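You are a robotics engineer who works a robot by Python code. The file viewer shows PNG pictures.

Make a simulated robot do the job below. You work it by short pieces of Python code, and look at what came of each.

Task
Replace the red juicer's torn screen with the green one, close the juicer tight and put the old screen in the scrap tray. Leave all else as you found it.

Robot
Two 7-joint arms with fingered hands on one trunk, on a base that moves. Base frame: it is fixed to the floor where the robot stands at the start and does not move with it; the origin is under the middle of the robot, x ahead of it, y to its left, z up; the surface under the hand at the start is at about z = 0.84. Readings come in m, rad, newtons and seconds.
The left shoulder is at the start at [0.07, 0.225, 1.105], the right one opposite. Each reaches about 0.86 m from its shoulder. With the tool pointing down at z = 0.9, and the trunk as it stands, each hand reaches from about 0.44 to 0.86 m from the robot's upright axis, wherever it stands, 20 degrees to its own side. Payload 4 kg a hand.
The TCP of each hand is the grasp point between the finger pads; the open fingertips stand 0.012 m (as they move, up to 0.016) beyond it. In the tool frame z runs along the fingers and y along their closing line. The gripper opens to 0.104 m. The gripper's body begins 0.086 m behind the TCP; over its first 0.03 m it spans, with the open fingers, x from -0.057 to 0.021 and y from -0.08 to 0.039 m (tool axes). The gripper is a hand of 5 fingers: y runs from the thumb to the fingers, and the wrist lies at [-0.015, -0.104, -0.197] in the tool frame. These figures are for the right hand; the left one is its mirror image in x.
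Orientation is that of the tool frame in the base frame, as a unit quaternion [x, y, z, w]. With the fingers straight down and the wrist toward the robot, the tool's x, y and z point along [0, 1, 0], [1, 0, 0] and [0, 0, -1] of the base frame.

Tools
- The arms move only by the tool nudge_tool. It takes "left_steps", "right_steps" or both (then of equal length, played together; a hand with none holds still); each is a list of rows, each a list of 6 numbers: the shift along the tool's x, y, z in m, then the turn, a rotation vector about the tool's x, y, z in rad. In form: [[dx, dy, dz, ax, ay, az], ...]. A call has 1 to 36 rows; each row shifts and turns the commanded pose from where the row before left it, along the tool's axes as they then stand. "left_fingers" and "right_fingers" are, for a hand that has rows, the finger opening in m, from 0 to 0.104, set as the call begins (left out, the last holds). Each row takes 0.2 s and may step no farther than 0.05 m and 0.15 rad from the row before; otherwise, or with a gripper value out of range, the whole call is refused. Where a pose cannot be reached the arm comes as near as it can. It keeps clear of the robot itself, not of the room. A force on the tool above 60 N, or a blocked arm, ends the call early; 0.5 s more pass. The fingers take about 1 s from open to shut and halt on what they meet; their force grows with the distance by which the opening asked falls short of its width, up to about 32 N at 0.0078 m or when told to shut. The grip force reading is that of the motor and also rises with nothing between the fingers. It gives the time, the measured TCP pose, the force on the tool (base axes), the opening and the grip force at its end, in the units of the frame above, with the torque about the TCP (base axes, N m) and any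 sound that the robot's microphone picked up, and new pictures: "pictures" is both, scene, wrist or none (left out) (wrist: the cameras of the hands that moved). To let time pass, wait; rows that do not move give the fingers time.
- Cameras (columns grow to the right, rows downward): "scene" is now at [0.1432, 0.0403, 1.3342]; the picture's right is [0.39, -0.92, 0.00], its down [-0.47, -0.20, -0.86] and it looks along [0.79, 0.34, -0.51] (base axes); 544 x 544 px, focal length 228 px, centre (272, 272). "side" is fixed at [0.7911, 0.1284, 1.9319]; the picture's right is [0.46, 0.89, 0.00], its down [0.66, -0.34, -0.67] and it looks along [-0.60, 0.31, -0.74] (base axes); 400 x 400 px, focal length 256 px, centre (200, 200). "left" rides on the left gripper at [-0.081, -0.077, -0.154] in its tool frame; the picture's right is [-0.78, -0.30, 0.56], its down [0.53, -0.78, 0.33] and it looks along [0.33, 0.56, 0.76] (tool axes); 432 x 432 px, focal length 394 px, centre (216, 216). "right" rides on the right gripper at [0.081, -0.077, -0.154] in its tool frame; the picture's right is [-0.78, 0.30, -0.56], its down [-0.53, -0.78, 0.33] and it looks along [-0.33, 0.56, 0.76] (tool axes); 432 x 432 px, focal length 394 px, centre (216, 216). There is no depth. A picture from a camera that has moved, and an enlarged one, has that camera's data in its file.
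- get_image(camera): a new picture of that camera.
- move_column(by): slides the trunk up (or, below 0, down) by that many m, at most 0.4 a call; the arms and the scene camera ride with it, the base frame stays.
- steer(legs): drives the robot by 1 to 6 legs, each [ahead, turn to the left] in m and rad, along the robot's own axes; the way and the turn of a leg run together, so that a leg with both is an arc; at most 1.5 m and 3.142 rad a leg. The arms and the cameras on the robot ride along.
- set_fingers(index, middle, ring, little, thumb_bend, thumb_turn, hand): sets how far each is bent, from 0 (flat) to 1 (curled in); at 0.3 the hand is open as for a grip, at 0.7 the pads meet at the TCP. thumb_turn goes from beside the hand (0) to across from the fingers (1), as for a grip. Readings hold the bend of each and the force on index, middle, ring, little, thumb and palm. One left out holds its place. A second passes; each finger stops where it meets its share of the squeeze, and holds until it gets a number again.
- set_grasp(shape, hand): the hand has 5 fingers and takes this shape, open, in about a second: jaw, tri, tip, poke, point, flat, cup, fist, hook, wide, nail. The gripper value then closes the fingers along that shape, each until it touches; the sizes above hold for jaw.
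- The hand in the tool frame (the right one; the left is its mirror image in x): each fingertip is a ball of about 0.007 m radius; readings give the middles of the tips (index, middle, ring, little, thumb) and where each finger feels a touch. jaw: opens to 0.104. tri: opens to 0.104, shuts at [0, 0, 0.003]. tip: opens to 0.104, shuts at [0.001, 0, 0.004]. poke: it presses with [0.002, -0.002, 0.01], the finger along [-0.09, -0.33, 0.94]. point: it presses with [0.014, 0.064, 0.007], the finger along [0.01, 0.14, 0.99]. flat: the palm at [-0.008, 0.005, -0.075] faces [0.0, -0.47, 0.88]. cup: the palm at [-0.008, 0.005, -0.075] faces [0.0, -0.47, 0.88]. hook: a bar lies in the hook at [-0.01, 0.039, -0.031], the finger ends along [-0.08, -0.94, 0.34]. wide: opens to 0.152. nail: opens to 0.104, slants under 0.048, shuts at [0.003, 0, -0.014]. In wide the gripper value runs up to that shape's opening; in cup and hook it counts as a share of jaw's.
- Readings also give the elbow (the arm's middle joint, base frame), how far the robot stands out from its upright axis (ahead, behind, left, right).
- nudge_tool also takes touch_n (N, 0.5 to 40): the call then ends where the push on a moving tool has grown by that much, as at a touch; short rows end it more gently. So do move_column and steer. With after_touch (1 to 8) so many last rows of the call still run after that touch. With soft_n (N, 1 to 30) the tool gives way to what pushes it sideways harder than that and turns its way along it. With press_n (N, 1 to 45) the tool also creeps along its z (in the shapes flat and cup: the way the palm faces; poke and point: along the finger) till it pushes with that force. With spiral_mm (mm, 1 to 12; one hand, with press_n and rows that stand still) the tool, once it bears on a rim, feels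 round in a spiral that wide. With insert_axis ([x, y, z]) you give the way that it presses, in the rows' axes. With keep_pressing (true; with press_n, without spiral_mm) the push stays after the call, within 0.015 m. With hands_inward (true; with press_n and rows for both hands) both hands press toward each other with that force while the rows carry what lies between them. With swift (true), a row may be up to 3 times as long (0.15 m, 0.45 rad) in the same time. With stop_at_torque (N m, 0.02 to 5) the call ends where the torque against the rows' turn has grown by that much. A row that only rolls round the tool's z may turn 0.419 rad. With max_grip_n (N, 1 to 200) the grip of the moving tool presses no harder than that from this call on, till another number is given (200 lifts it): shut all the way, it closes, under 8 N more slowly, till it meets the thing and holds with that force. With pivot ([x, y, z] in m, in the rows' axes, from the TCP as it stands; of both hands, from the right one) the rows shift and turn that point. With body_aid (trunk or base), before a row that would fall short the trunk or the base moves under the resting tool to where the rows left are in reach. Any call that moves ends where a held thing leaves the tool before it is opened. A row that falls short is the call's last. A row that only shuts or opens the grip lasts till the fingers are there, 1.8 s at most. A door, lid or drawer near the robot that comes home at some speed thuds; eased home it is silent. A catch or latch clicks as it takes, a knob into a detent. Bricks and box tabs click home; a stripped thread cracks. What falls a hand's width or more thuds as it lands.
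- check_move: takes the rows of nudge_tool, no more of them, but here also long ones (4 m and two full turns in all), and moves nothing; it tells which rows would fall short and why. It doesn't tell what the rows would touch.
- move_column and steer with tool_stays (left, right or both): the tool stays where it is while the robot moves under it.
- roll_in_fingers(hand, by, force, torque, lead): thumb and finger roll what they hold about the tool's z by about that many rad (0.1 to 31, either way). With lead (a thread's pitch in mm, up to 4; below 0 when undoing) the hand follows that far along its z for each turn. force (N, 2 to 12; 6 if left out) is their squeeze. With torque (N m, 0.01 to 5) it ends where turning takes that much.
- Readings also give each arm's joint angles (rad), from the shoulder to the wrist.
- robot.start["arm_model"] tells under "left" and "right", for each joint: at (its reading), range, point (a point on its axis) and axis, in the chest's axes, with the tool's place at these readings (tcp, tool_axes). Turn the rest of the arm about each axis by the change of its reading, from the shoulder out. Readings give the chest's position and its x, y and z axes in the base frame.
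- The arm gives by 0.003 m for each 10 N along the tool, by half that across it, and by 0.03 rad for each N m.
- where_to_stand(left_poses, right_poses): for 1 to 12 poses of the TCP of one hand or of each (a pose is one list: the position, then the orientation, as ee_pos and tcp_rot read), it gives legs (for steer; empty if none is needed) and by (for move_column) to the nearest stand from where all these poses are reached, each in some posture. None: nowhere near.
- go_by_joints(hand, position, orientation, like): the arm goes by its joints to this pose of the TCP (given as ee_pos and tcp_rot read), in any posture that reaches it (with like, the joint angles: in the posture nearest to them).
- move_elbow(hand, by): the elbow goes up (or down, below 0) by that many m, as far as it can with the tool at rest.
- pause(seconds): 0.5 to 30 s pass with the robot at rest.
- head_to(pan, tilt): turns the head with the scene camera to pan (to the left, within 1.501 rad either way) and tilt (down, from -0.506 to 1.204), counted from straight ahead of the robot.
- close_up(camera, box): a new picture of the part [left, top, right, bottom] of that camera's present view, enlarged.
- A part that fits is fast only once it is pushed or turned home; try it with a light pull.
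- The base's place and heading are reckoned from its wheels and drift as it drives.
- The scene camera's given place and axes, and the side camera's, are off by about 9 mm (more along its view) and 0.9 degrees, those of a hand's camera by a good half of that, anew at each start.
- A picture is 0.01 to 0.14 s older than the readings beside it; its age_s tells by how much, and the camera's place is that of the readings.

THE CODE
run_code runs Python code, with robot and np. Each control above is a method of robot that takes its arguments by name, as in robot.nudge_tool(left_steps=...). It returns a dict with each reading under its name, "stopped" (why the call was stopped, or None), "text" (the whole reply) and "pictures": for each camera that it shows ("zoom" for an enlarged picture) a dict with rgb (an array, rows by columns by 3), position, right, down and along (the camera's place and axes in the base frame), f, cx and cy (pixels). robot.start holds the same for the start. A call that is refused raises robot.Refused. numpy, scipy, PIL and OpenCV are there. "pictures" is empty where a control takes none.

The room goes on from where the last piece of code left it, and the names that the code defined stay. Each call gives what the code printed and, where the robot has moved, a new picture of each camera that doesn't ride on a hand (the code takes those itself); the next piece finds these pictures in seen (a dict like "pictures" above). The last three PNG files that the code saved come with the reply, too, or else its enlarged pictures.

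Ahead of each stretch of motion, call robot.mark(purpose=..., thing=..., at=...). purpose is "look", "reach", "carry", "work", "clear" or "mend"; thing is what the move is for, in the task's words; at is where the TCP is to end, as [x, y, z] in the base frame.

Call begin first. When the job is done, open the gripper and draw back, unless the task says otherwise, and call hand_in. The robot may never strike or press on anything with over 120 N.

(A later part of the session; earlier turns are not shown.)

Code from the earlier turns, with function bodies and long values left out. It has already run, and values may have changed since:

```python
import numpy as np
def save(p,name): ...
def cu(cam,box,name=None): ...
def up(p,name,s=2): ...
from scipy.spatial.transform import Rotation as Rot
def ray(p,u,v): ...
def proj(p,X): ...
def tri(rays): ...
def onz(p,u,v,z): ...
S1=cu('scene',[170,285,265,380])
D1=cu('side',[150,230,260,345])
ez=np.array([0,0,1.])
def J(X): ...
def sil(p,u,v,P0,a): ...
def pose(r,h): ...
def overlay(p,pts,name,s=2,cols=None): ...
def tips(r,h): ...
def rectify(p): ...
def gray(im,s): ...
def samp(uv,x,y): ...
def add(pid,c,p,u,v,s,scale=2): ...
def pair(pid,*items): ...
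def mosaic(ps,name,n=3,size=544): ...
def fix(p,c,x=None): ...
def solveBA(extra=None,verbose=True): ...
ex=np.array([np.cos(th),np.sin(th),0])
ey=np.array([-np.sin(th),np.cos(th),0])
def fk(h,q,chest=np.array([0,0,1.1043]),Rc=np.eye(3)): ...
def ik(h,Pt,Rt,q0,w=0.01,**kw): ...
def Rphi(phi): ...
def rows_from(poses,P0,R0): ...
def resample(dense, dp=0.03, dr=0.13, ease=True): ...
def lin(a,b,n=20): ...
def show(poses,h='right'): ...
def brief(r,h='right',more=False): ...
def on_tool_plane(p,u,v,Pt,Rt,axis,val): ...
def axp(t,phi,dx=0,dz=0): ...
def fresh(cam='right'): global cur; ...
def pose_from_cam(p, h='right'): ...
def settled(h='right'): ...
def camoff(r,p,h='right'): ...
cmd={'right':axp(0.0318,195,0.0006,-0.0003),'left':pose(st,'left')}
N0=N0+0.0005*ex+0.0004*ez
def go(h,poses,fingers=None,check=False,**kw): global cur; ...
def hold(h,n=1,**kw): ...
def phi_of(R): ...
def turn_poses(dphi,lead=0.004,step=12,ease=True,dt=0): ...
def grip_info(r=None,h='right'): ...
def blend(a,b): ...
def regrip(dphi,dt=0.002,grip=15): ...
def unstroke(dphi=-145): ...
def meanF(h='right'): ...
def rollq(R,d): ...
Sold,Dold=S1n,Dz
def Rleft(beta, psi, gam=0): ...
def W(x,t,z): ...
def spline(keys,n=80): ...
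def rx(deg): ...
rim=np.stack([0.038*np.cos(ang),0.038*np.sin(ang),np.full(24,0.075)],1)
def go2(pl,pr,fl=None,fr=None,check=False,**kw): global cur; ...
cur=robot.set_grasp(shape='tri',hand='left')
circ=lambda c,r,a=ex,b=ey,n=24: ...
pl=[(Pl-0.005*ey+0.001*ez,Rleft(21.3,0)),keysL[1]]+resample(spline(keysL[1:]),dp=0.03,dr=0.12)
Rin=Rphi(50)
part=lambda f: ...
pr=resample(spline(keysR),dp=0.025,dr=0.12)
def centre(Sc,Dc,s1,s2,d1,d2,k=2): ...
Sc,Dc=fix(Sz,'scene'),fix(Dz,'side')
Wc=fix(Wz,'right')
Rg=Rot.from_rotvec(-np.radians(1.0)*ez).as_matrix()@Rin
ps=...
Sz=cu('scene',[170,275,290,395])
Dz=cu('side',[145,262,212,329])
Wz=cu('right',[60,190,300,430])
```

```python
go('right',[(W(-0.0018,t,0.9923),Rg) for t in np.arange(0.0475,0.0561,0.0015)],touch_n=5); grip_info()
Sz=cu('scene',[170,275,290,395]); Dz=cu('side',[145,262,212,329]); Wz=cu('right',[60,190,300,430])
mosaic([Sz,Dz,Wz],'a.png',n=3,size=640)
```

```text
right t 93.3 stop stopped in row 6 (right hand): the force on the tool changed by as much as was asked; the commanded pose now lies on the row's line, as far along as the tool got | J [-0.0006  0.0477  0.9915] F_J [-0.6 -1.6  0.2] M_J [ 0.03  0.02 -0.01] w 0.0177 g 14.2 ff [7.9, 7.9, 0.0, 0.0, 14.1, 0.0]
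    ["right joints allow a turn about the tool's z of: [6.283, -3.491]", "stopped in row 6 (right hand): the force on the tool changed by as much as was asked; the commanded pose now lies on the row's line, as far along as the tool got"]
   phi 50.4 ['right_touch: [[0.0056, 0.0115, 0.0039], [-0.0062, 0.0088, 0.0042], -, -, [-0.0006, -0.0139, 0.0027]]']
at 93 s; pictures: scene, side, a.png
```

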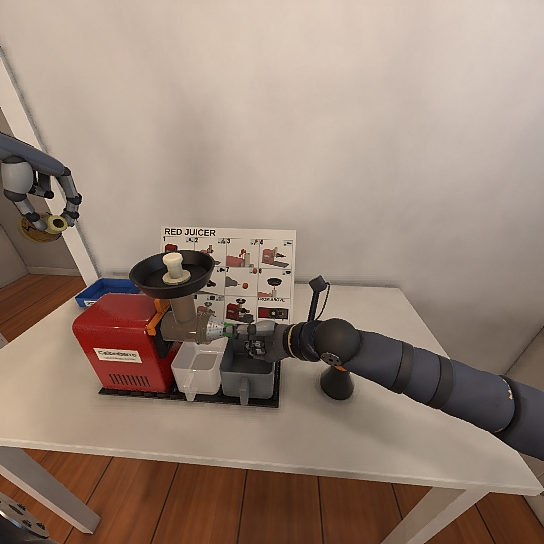

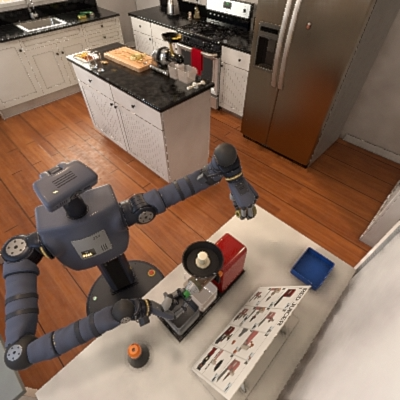

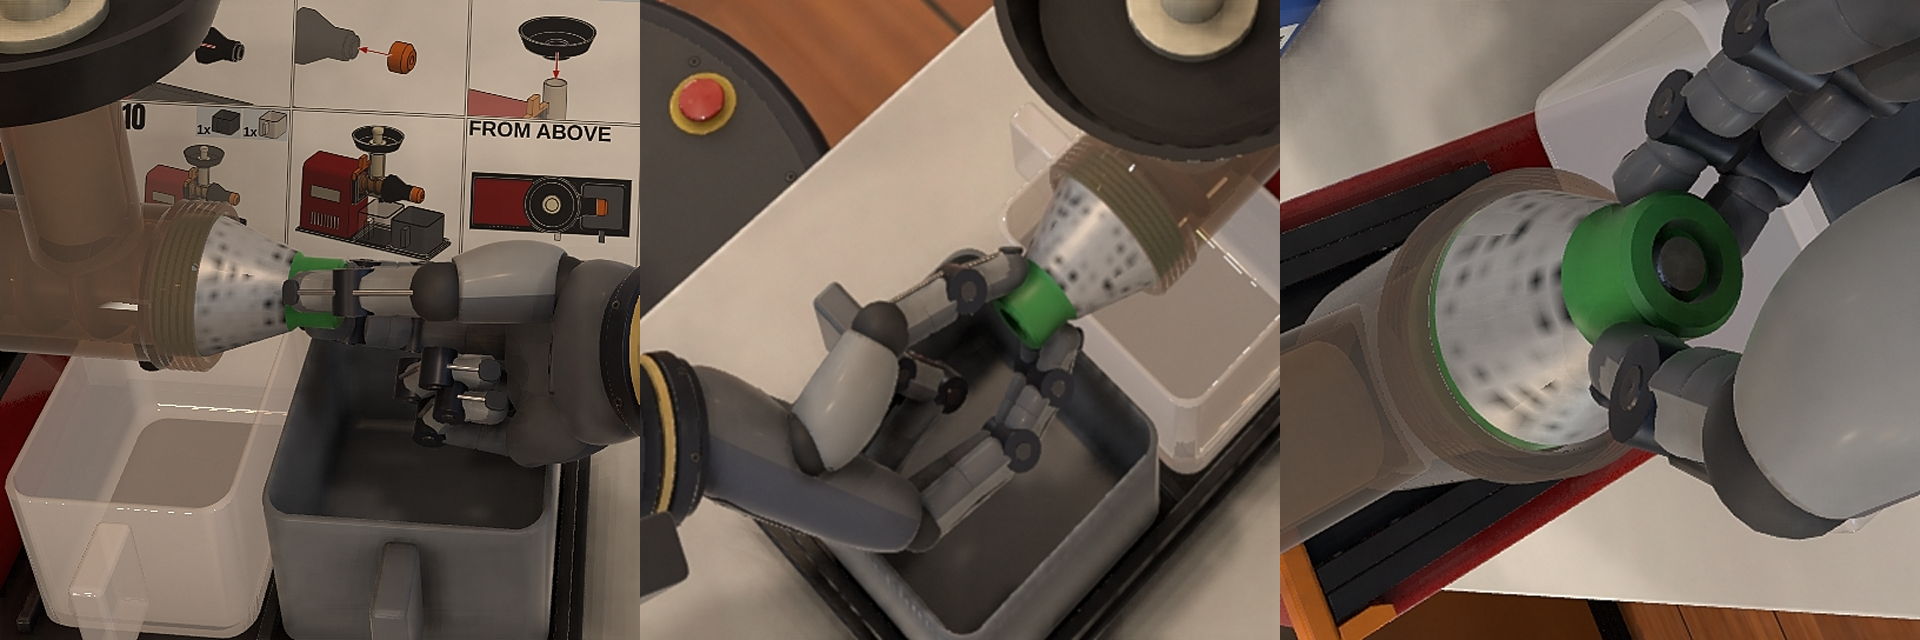

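```python
Dcap=cu('side',[112,330,164,382])
cmd['right']=(W(-0.0018,0.0478,0.9923),Rg)
Pc,Rc=cmd['right']; Rcap=rx(-90)@Rphi(50)
keys=[(Pc,Rc),(W(-0.0018,0.026,0.9935),Rc),(W(-0.002,0.0,1.01),Rin),(W(-0.002,-0.08,1.045),rx(-25)@Rin),(W(-0.002,-0.17,1.025),rx(-75)@Rin),(W(-0.002,-0.19,0.985),Rcap)]
ps=resample(spline(keys),dp=0.022,dr=0.13); print(len(ps))
robot.mark(purpose='clear',thing='green screen',at=W(-0.002,0.0,1.01).tolist())
go('right',[cmd['right']]+ps[:4],fingers=0.04)
robot.mark(purpose='reach',thing="juicer's black cap",at=W(-0.002,-0.19,0.914).tolist())
go('right',ps[4:],fingers=0.058)
Wz=cu('right',[50,220,230,400]); Sz=cu('scene',[170,275,290,395]); Sc2=cu('scene',[305,335,375,405])
mosaic([Wz,Dcap,Sc2],'a.png',n=3,size=640); up(Sz,'b.png')
```

```text
18
right t 95.5 stop None | J [-0.0011 -0.0153  1.0182] F_J [ 0.6 -0.2  0. ] M_J [ 0.04 -0.01  0.02] w 0.0417 g 0.1 ff [0.0, 0.1, 0.0, 0.0, 0.1, 0.1]
    ["right joints allow a turn about the tool's z of: [6.283, -3.491]"]
right t 98.8 stop None | J [-0.0029 -0.1891  0.9847] F_J [-0.4 -0.3 -0.7] M_J [-0.01 -0.02 -0.02] w 0.0569 g 0.1 ff [0.1, 0.1, 0.0, 0.0, 0.1, 0.0]
    ["right joints allow a turn about the tool's z of: [1.571, -1.571]"]
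at 99 s; pictures: scene, side, a.png, b.png
```

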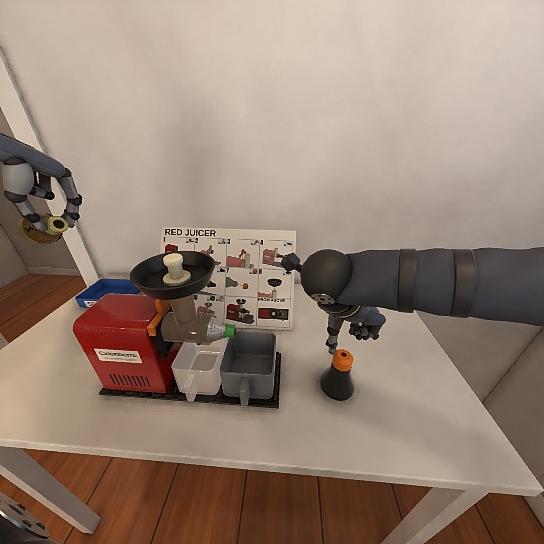

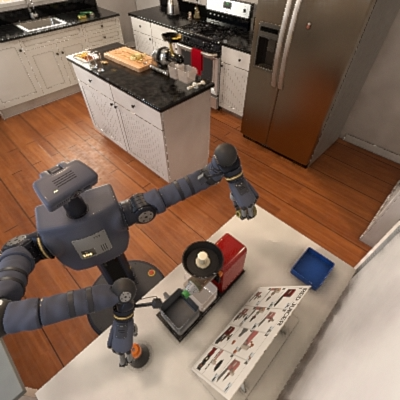

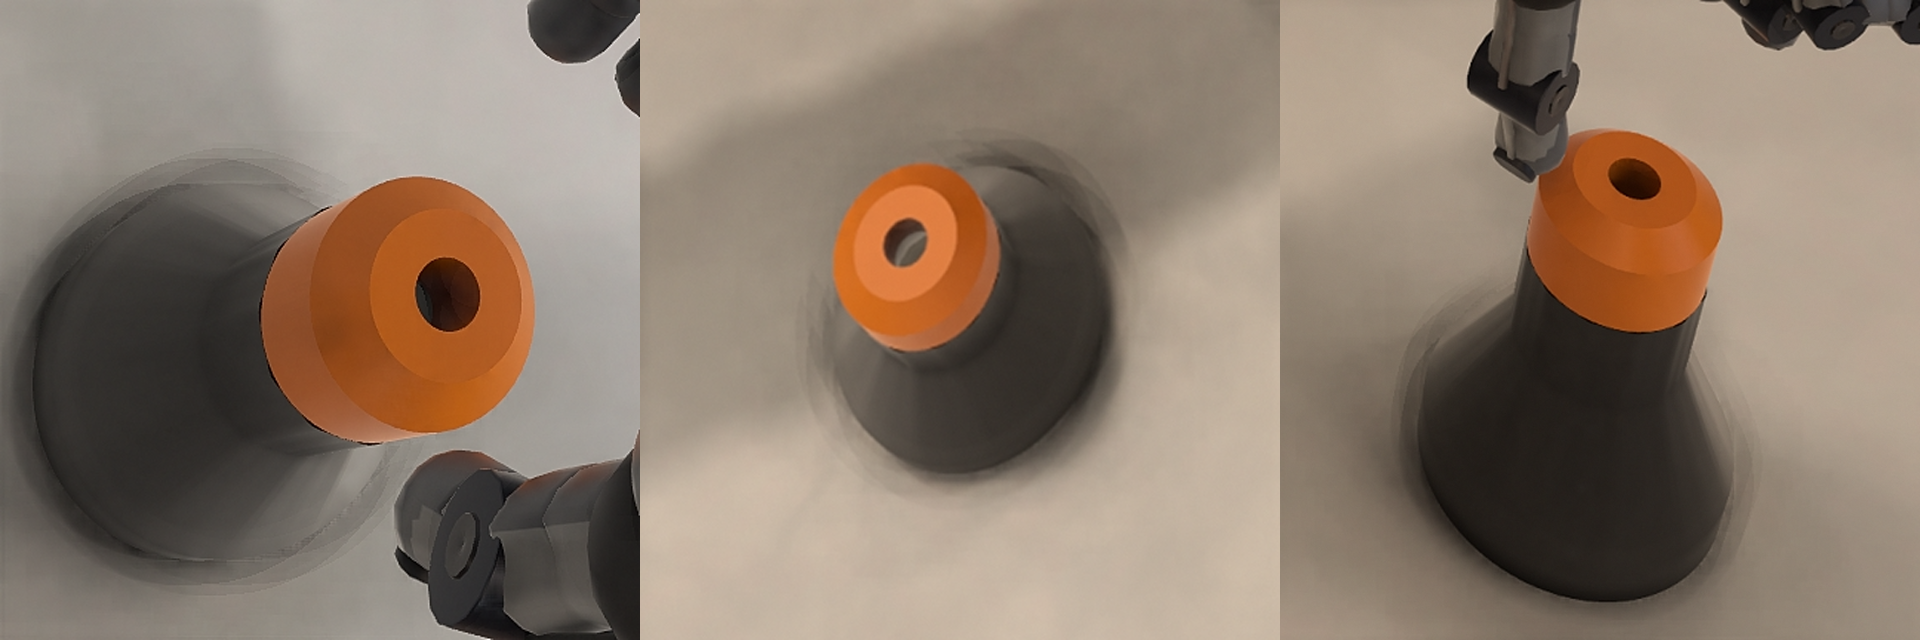

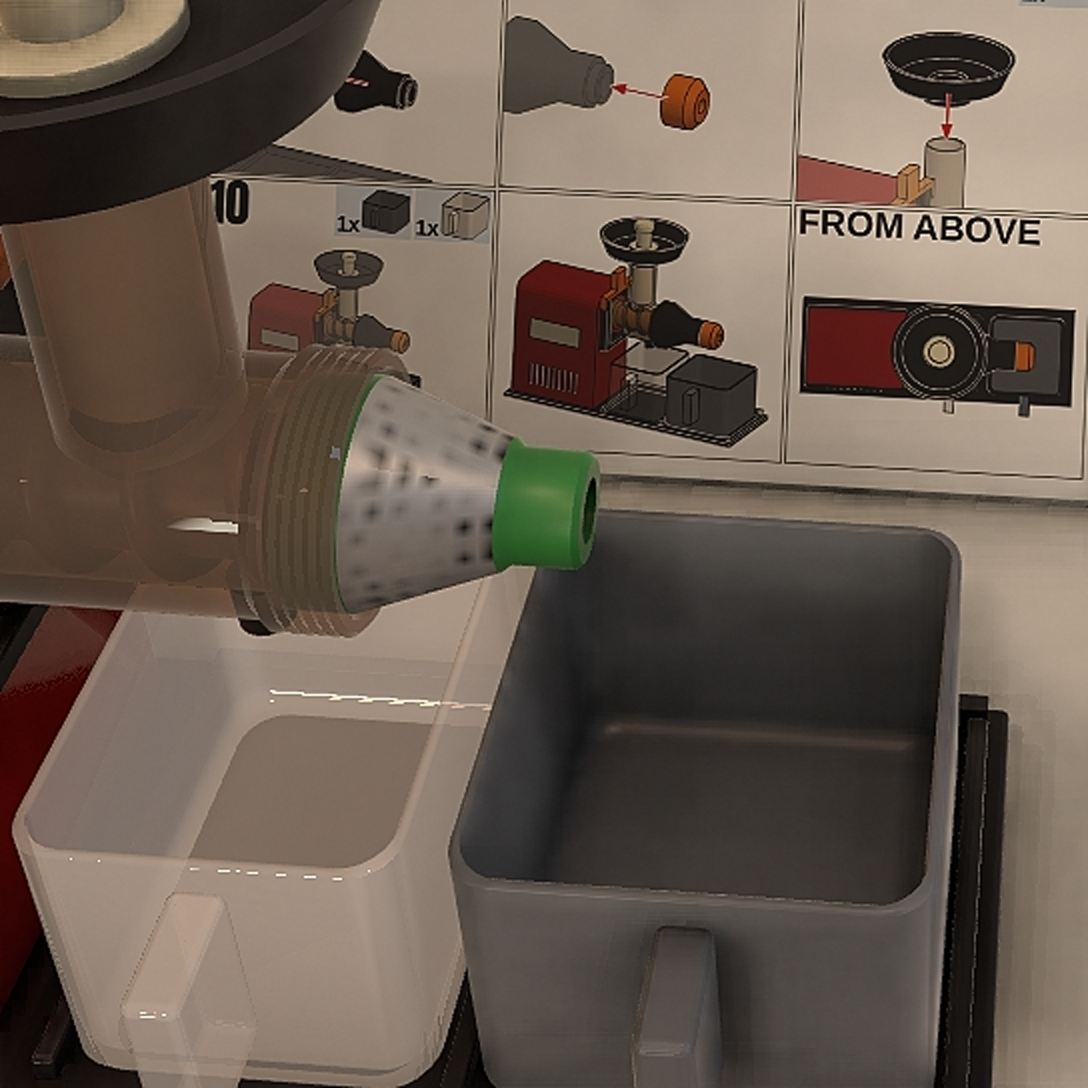

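```python
rays=[ray(fix(Wz,'right'),448/640*432,294/640*432),ray(fix(Dcap,'side'),266/640*400,243/640*400),ray(fix(Sc2,'scene'),355/640*544,178/640*544)]
X,e=tri(rays); print(J(X),e)
for o,d in rays: print(J(o+d*(0.9455-o[2])/d[2]))
Pc,Rc=cmd['right']; print(J(Pc),J(pose(cur,'right')[0]),J(settled()[0]))
```

```text
[-0.0044 -0.1921  0.9448] [np.float64(0.0004672578480381855), np.float64(0.00035595091270494673), np.float64(0.000200442619193424)]
[-0.0039 -0.1918  0.9455]
[-0.0045 -0.1919  0.9455]
[-0.0052 -0.1919  0.9455]
[-0.002 -0.19   0.985] [-0.0029 -0.1891  0.9847] [-0.0024 -0.1885  0.9833]
at 99 s; pictures: none, as the robot has not moved
```

```python
Gc=(W(-0.004,-0.1922,0.9135),Rcap)
ps=resample(spline([cmd['right'],(W(-0.004,-0.1922,0.96),Rcap),Gc]),dp=0.015)
go('right',ps)
hold('right',fingers=0.0,max_grip_n=18); grip_info()
Wc0=cu('right',[60,180,340,432])
ok=cur['right_width']>0.028 and np.linalg.norm(cur['right_wrist_force'])<4
keys=[Gc,(W(-0.004,-0.1922,0.95),Rcap),(W(-0.003,-0.18,0.995),rx(-68)@Rin),(W(-0.002,-0.13,1.025),rx(-25)@Rin),(W(-0.0015,-0.085,1.012),rx(-2)@Rin),(W(-0.001,-0.055,1.0),Rin)]
ps=resample(spline(keys),dp=0.022,dr=0.12); print(len(ps))
for p_,R_ in ps[-9:]:
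    Xs=np.array([J(x) for x in p_+rim@R_.T]); i=Xs[:,2].argmin(); print(np.round(J(p_),3),'lowest',np.round(Xs[i],3),'max t',round(Xs[:,1].max(),3))
if ok:
    robot.mark(purpose='carry',thing="juicer's black cap (onto the drum)",at=W(-0.001,0.024,0.9935).tolist())
    go('right',ps); grip_info()
    Sz=cu('scene',[180,275,300,395]); Dz=cu('side',[142,264,209,331]); Wz=cu('right',[60,180,340,432])
    up(Sz,'a.png'); up(Dz,'b.png'); mosaic([Wz,blend(Wc0,Wz)],'c.png',n=2,size=700)
```

```text
right t 100.6 stop None | J [-0.0035 -0.1904  0.9125] F_J [-0.1 -0.6 -0.5] M_J [-0.02  0.03  0.01] w 0.0569 g 0.1 ff [0.0, 0.0, 0.0, 0.1, 0.0, 0.1]
    ["right joints allow a turn about the tool's z of: [4.712, -1.571]"]
right t 102.3 stop None | J [-0.0035 -0.1906  0.9125] F_J [ 0.6 -0.5  0. ] M_J [-0.01  0.    0.01] w 0.0325 g 14.2 ff [5.5, 6.6, 0.1, 0.0, 11.8, 0.0]
    ["right joints allow a turn about the tool's z of: [4.712, -1.571]"]
   phi 90.4 ['right_mean force: [0.13, 0.07, 0.13]', 'right_touch: [[0.006, 0.0183, 0.0035], [-0.0073, 0.0204, 0.0035], -, -, [0.0005, -0.0211, 0.0027]]']
19
[-0.002 -0.148  1.021] lowest [ 0.001 -0.112  0.945] max t -0.066
[-0.002 -0.14   1.024] lowest [ 0.001 -0.096  0.952] max t -0.056
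[-0.002 -0.131  1.025] lowest [ 0.001 -0.079  0.959] max t -0.047
[-0.002 -0.121  1.024] lowest [ 0.001 -0.063  0.964] max t -0.038
[-0.002 -0.112  1.022] lowest [ 0.001 -0.048  0.968] max t -0.031
[-0.002 -0.101  1.018] lowest [ 0.001 -0.031  0.971] max t -0.022
[-0.001 -0.083  1.011] lowest [ 0.002 -0.009  0.971] max t -0.007
[-0.001 -0.064  1.004] lowest [0.002 0.011 0.966] max t 0.011
[-0.001 -0.055  1.   ] lowest [0.002 0.02  0.962] max t 0.02
right t 106.7 stop None | J [-0.0014 -0.054   0.9999] F_J [ 0.4  0.4 -1.4] M_J [-0.01  0.01  0.  ] w 0.0321 g 18.2 ff [8.5, 10.1, 0.0, 0.0, 16.3, 0.1]
    ["right joints allow a turn about the tool's z of: [6.283, -3.491]"]
   phi 50.5 ['right_touch: [[0.0057, 0.0196, 0.0036], [-0.0068, 0.0197, 0.0036], -, -, [0.0011, -0.0209, 0.003]]']
at 107 s; pictures: scene, side, a.png, b.png, c.png
```

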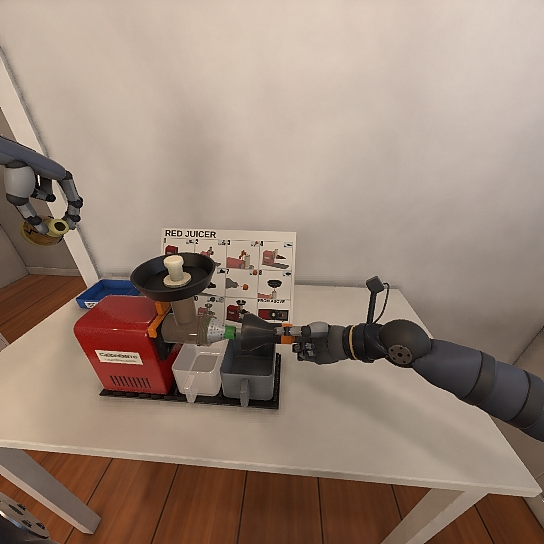

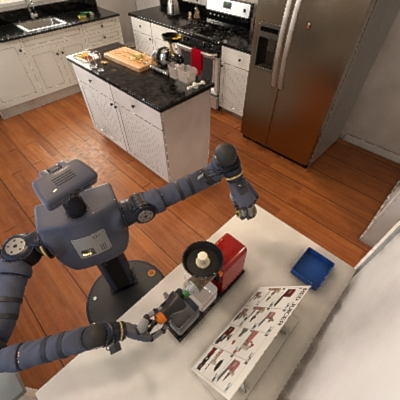

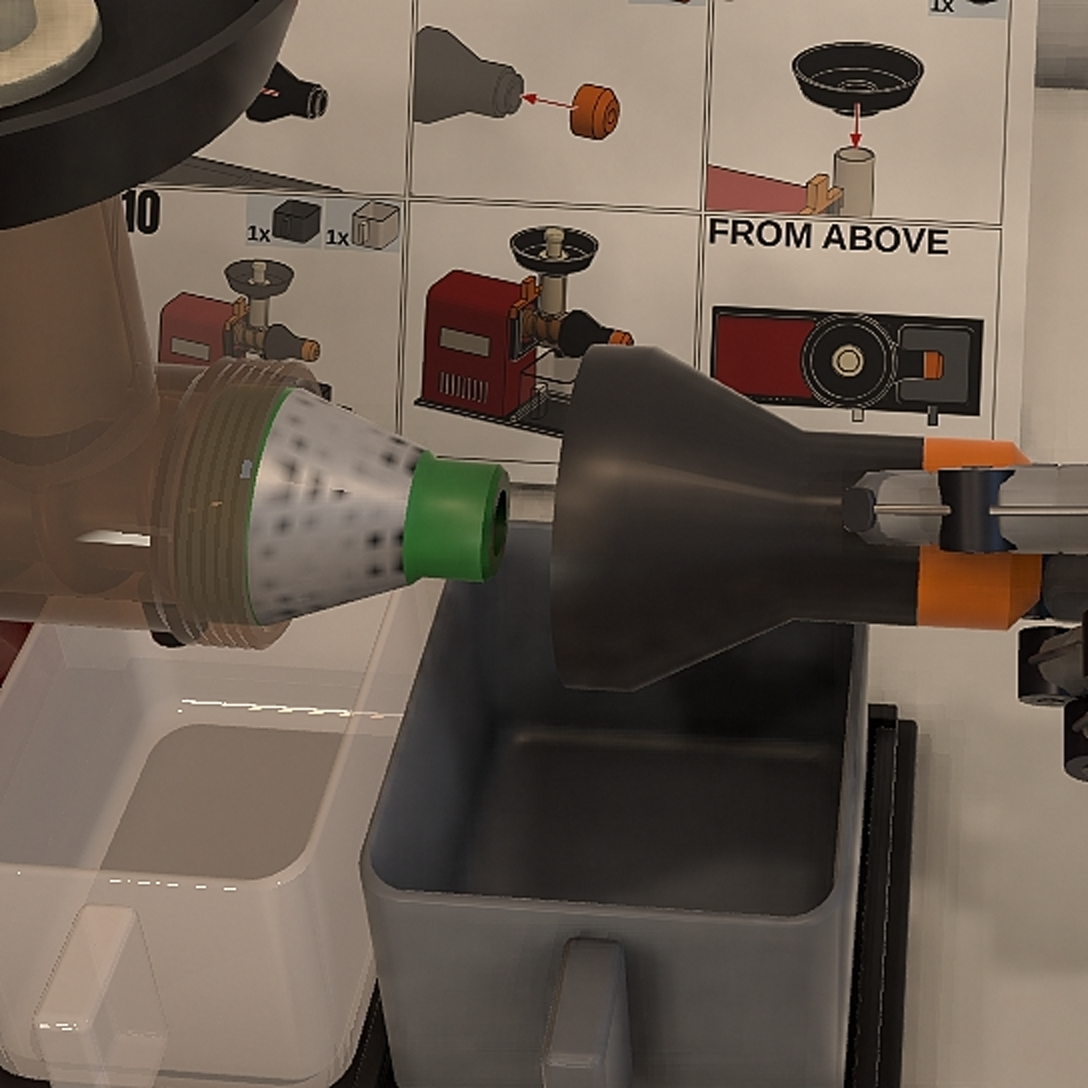

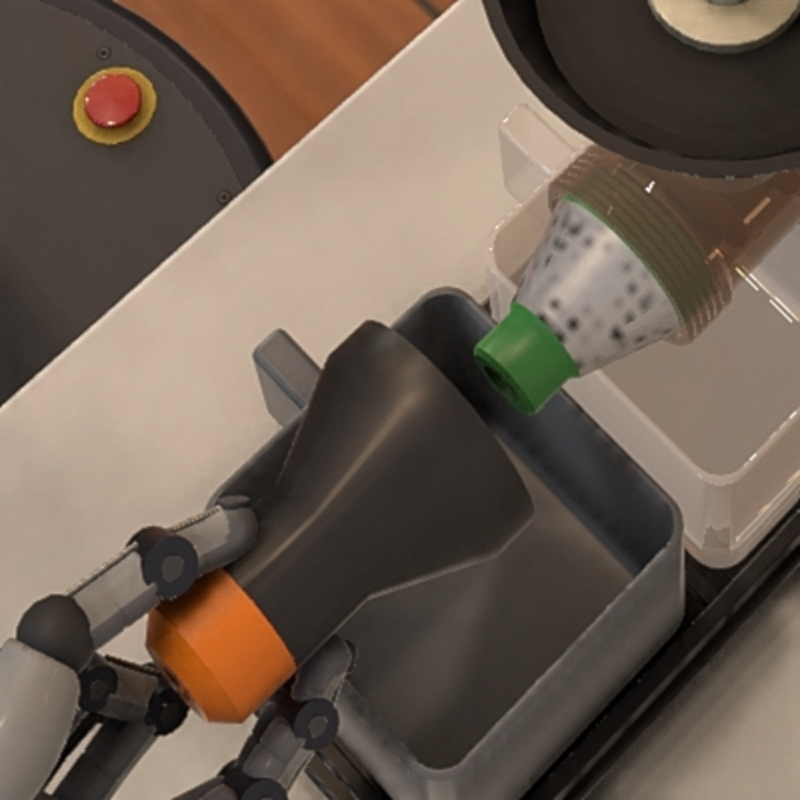

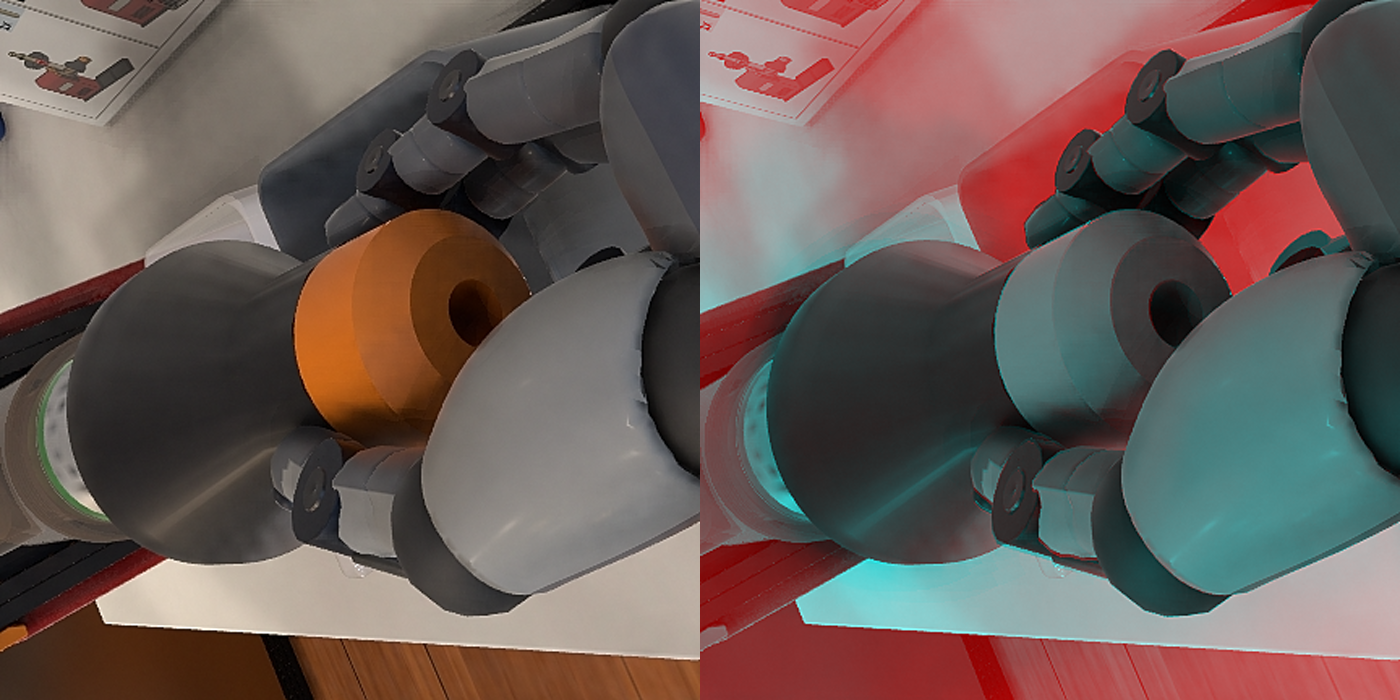

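```python
Sc,Dc=fix(Sz,'scene'),fix(Dz,'side')
print('drum end',centre(Sc,Dc,(292,361),(260,648),(550,186),(690,343)))
print('drum root',centre(Sc,Dc,(225,359),(195,646),(592,145),(731,303)))
print('green neck',centre(Sc,Dc,(497,464),(490,582),(476,348),(537,414)))
print('cap rim',centre(Sc,Dc,(595,346),(570,686),(372,320),(533,511)))
print('cap ring2',centre(Sc,Dc,(657,348),(632,691),(328,354),(497,555)))
print('cap neck',centre(Sc,Dc,(800,430),(792,619),(272,510),(370,598)))
print('orange',centre(Sc,Dc,(1008,441),(1008,630),(150,620),(243,722)))
print('orange2',centre(Sc,Dc,(926,438),(920,625),(205,575),(296,668)))
print(J(cmd['right'][0]),cur['chest position'])
```

```text
drum end (array([-0.0009,  0.093 ,  0.9936]), array([0.0327, 0.0322]))
drum root (array([-0.001 ,  0.1101,  0.9931]), array([0.0328, 0.0325]))
green neck (array([-0.0005,  0.0423,  0.9905]), array([0.0133, 0.0134]))
cap rim (array([-0.0026,  0.0221,  0.9976]), array([0.0384, 0.037 ]))
cap ring2 (array([-0.0027,  0.0067,  0.9976]), array([0.0386, 0.0385]))
cap neck (array([-0.0007, -0.0299,  0.996 ]), array([0.0212, 0.019 ]))
orange (array([-0.0014, -0.0777,  0.9971]), array([0.021 , 0.0194]))
orange2 (array([-0.0009, -0.0581,  0.9963]), array([0.0209, 0.0185]))
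[-0.001 -0.055  1.   ] [0.0002, 0.0007, 1.1108]
at 107 s; pictures: none, as the robot has not moved
```

```python
Rt=Rphi(45)@Rot.from_rotvec([0,np.radians(1.2),0]).as_matrix()
ps=[(W(-0.0008,-0.047,0.9985),Rphi(48)),(W(-0.0005,-0.032,0.9965),Rt),(W(-0.0005,-0.015,0.9953),Rt),(W(-0.0005,0.0,0.9948),Rt),(W(-0.0005,0.008,0.9948),Rt),(W(-0.0005,0.012,0.9948),Rt)]
go('right',ps); grip_info()
Sz=cu('scene',[180,285,275,380]); Dz=cu('side',[152,262,212,322]); 
up(Sz,'a.png'); up(Dz,'b.png')
```

```text
right t 108.7 stop None | J [-0.0005  0.013   0.9949] F_J [ 0.3  0.3 -0.6] M_J [ 0.    0.01 -0.04] w 0.0321 g 18.2 ff [8.8, 11.1, 0.1, 0.0, 17.6, 0.0]
    ["right joints allow a turn about the tool's z of: [6.283, -3.491]"]
   phi 45.4 ['right_touch: [[0.0066, 0.0198, 0.0038], [-0.0062, 0.0196, 0.0034], -, -, [0.0003, -0.0198, 0.0029]]']
at 109 s; pictures: scene, side, a.png, b.png
```

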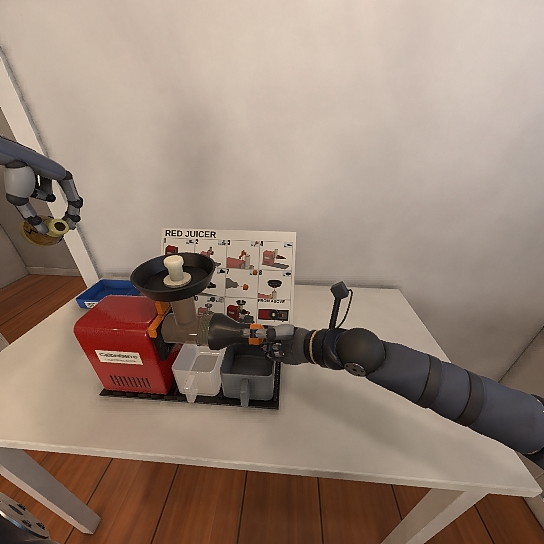

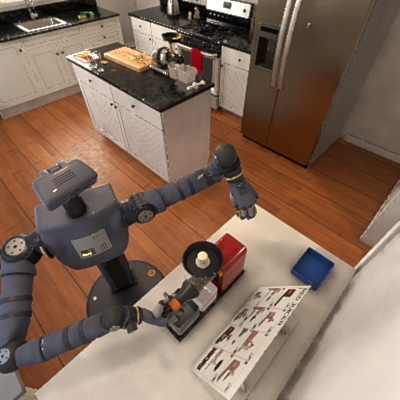

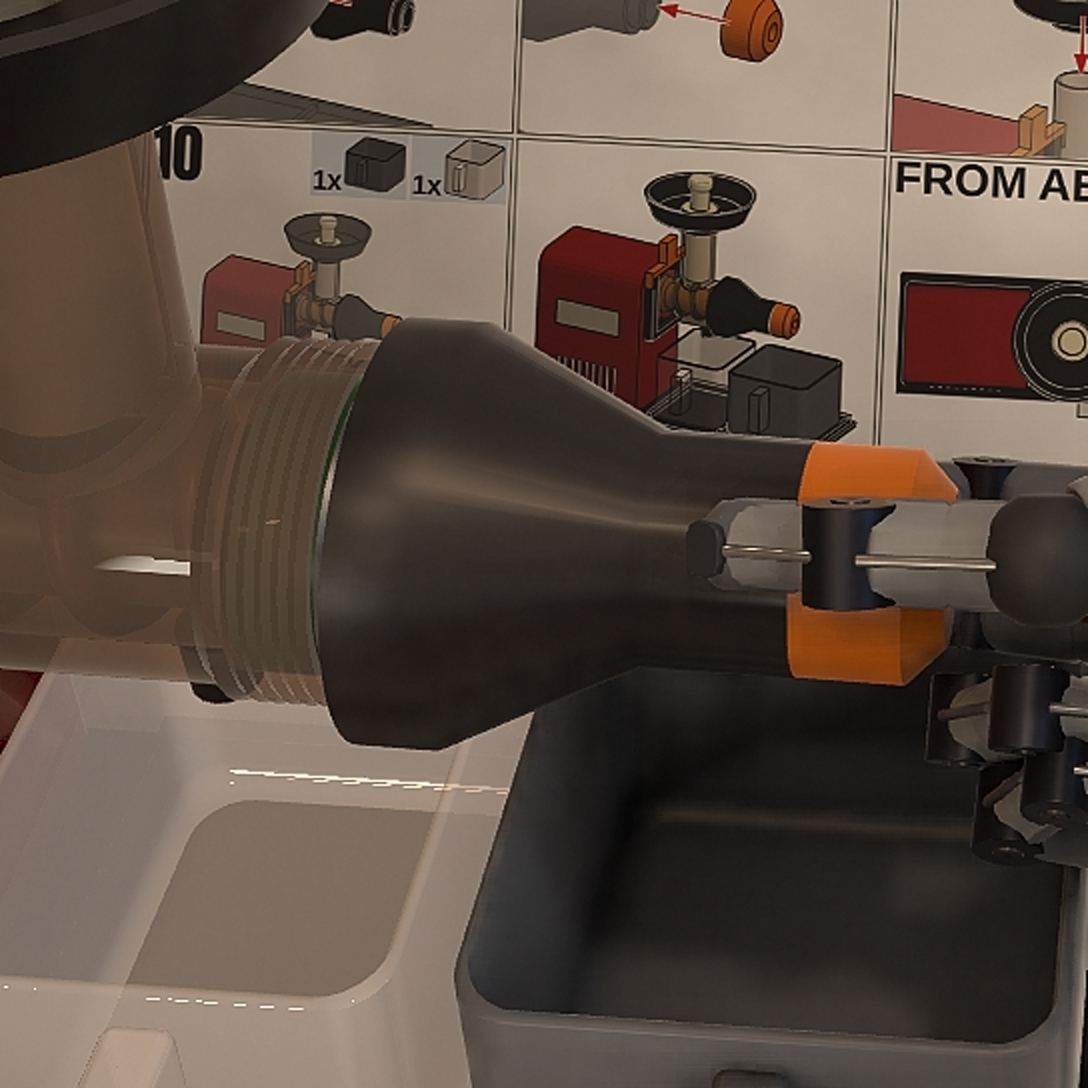

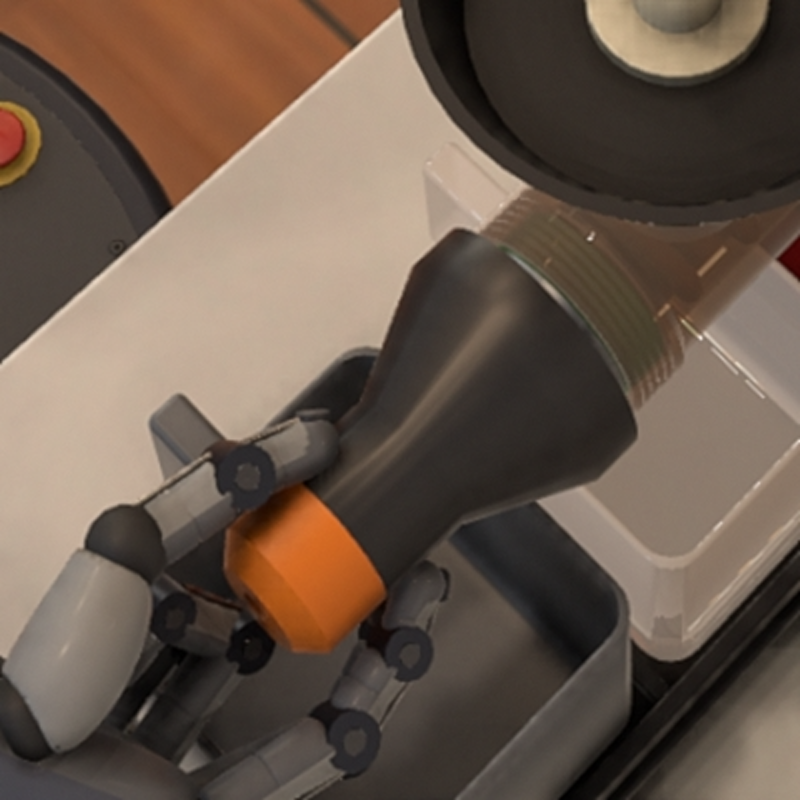

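```python
Sc,Dc=fix(Sz,'scene'),fix(Dz,'side')
print('drum mid',centre(Sc,Dc,(352,339),(300,704),(497,217),(650,398)))
print('drum root',centre(Sc,Dc,(285,337),(243,700),(528,187),(684,363)))
print('cap rim',centre(Sc,Dc,(408,319),(355,744),(459,227),(637,437)))
print('cap ring2',centre(Sc,Dc,(490,322),(438,750),(415,263),(599,480)))
print('cap neck',centre(Sc,Dc,(665,431),(640,667),(355,420),(462,527)))
print('orange',centre(Sc,Dc,(922,450),(905,686),(226,533),(328,652)))
print('orig ring',centre(fix(S1,'scene'),fix(D1,'side'),(410,280),(358,706),(297,321),(390,424)))
print('orig orange',centre(fix(S1,'scene'),fix(D1,'side'),(935,406),(915,642),(182,470),(235,538)))
```

```text
drum mid (array([-0.001 ,  0.0981,  0.9936]), array([0.033 , 0.0326]))
drum root (array([-0.0011,  0.1106,  0.9936]), array([0.0328, 0.0326]))
cap rim (array([-0.0014,  0.0876,  0.9927]), array([0.0383, 0.0376]))
cap ring2 (array([-0.0015,  0.0719,  0.9928]), array([0.0385, 0.0386]))
cap neck (array([-0.0008,  0.0353,  0.9907]), array([0.0211, 0.0202]))
orange (array([-0.0025, -0.0122,  0.9915]), array([0.0209, 0.0204]))
orig ring (array([-0.0004,  0.1073,  0.9929]), array([0.0383, 0.0368]))
orig orange (array([-0.0007,  0.0079,  0.9924]), array([0.021 , 0.0216]))
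at 109 s; pictures: none, as the robot has not moved
```

```python
brief(cur,more=True); print(cur['right_tcp_rot'],Rot.from_matrix(cmd['right'][1].T@pose(cur,'right')[1]).as_rotvec())
t2=tips(cur,'right'); Pt_,Rt_=pose(cur,'right')
extra=[Pt_+Rt_@[0,0,-0.0315],Pt_+Rt_@[0,0,0.0]]
overlay(Sc,[*t2,*extra],'a.png'); overlay(Dc,[*t2,*extra],'b.png')
Wz=cu('right',[60,180,340,432]); Wc=fix(Wz,'right'); pc=pose_from_cam(Wz); print(J(pc[0]))
X,Y,Zt=pc[1].T
overlay(Wc,circ(pc[0]-0.0315*Zt,0.0135,X,Y,36)+circ(pc[0]-0.0035*Zt,0.0207,X,Y,36)+circ(pc[0]+0.0755*Zt,0.038,X,Y,48)+circ(pc[0]+0.059*Zt,0.038,X,Y,48),'c.png')
```

```text
right t 108.7 stop None | J [-0.0005  0.013   0.9949] F_J [ 0.3  0.3 -0.6] M_J [ 0.    0.01 -0.04] w 0.0321 g 18.2 ff [8.8, 11.1, 0.1, 0.0, 17.6, 0.0]
    ["right joints allow a turn about the tool's z of: [6.283, -3.491]"]
    q [1.314, 0.304, -1.457, 1.812, -1.96, 0.531, -0.71] tips [[0.0083, 0.0231, 0.0039], [-0.0089, 0.0243, 0.0038], [-0.0253, -0.0033, -0.0663], [-0.0376, -0.0054, -0.0703], [-0.0009, -0.0251, 0.0027]] chest [0.0002, 0.0008, 1.1108] base [0.0019, -0.0043, -0.002]
[-0.602, -0.363, -0.166, 0.691] [-0.0061  0.0006  0.0068]
[0.0004 0.013  0.9924]
at 109 s; pictures: a.png, b.png, c.png
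```

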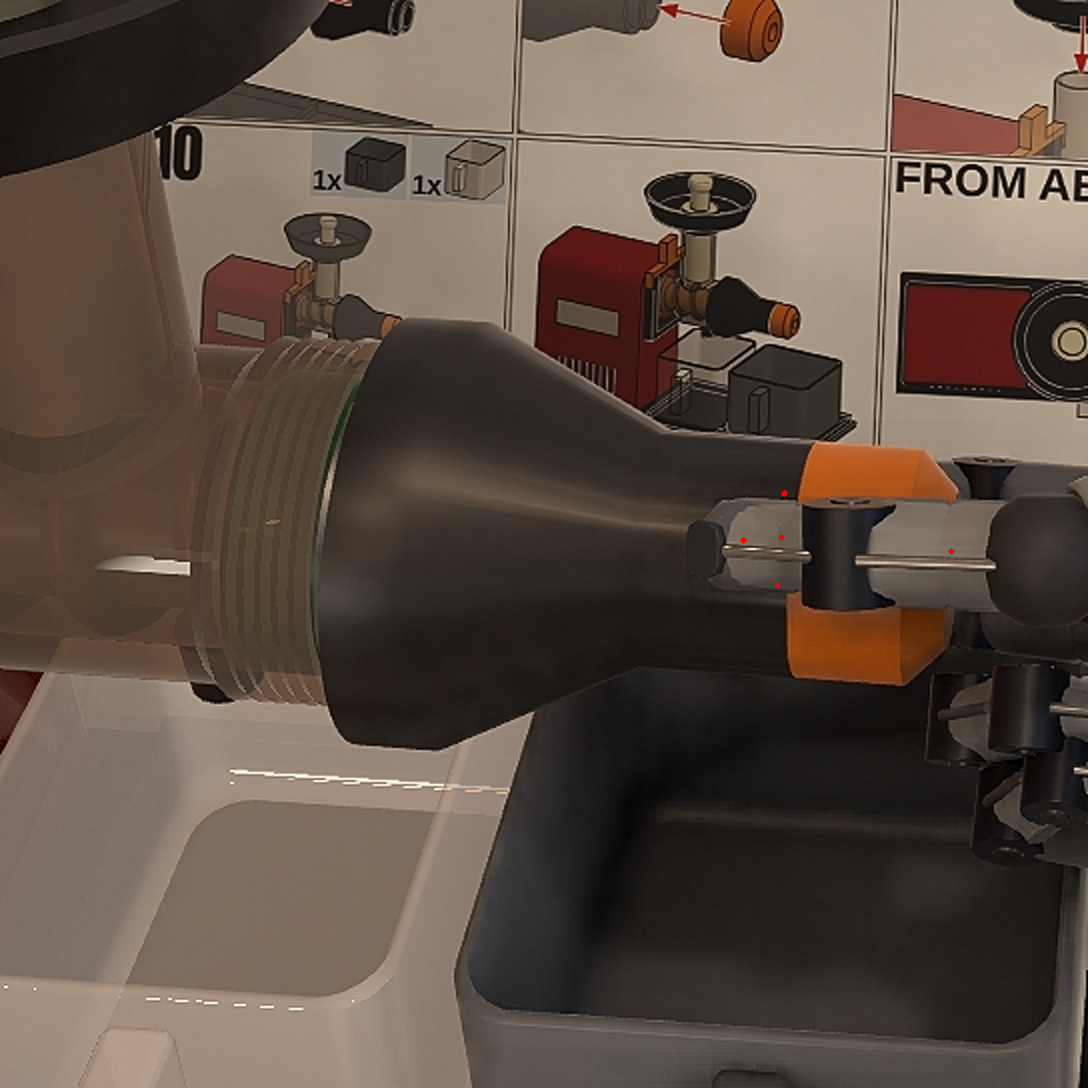

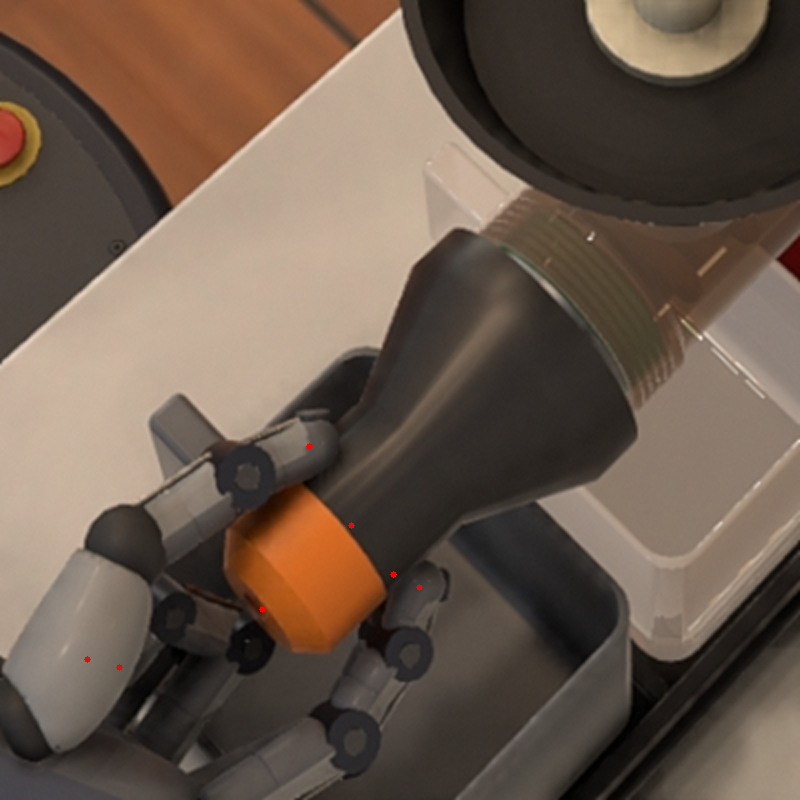

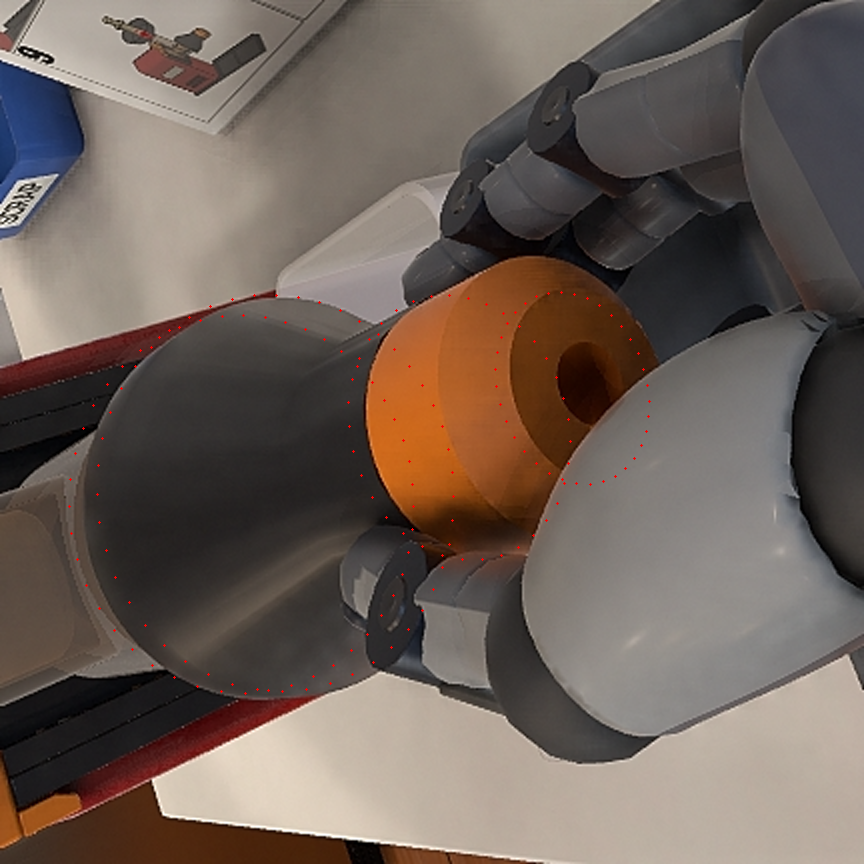

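```python
Rt=Rphi(45)@Rot.from_rotvec([0,np.radians(0.6),0]).as_matrix()
robot.mark(purpose='work',thing="juicer's black cap (screw on tight)",at=W(0,0.032,0.993).tolist())
go('right',[(W(0.0004,t,0.9961),Rt) for t in np.arange(0.014,0.0321,0.002)],touch_n=4); grip_info()
Sz=cu('scene',[170,285,265,380]); Dz=cu('side',[152,262,212,322]); 
mosaic([Sz,blend(S1,Sz)],'a.png',n=2,size=900); up(Dz,'b.png')
```

```text
right t 111.2 stop stopped in row 10 (right hand): the force on the tool changed by as much as was asked; the commanded pose now lies on the row's line, as far along as the tool got | J [0.0017 0.0267 0.9937] F_J [-1.1 -2.3 -2. ] M_J [ 0.01  0.03 -0.02] w 0.0305 g 18.3 ff [8.4, 10.1, 0.1, 0.1, 16.9, 0.0]
    ["right joints allow a turn about the tool's z of: [6.283, -3.491]", "stopped in row 10 (right hand): the force on the tool changed by as much as was asked; the commanded pose now lies on the row's line, as far along as the tool got"]
   phi 45.5 ['right_touch: [[0.0081, 0.0186, 0.0033], [-0.0063, 0.0203, 0.0069], -, -, [0.0003, -0.0205, 0.003]]']
at 111 s; pictures: scene, side, a.png, b.png
```

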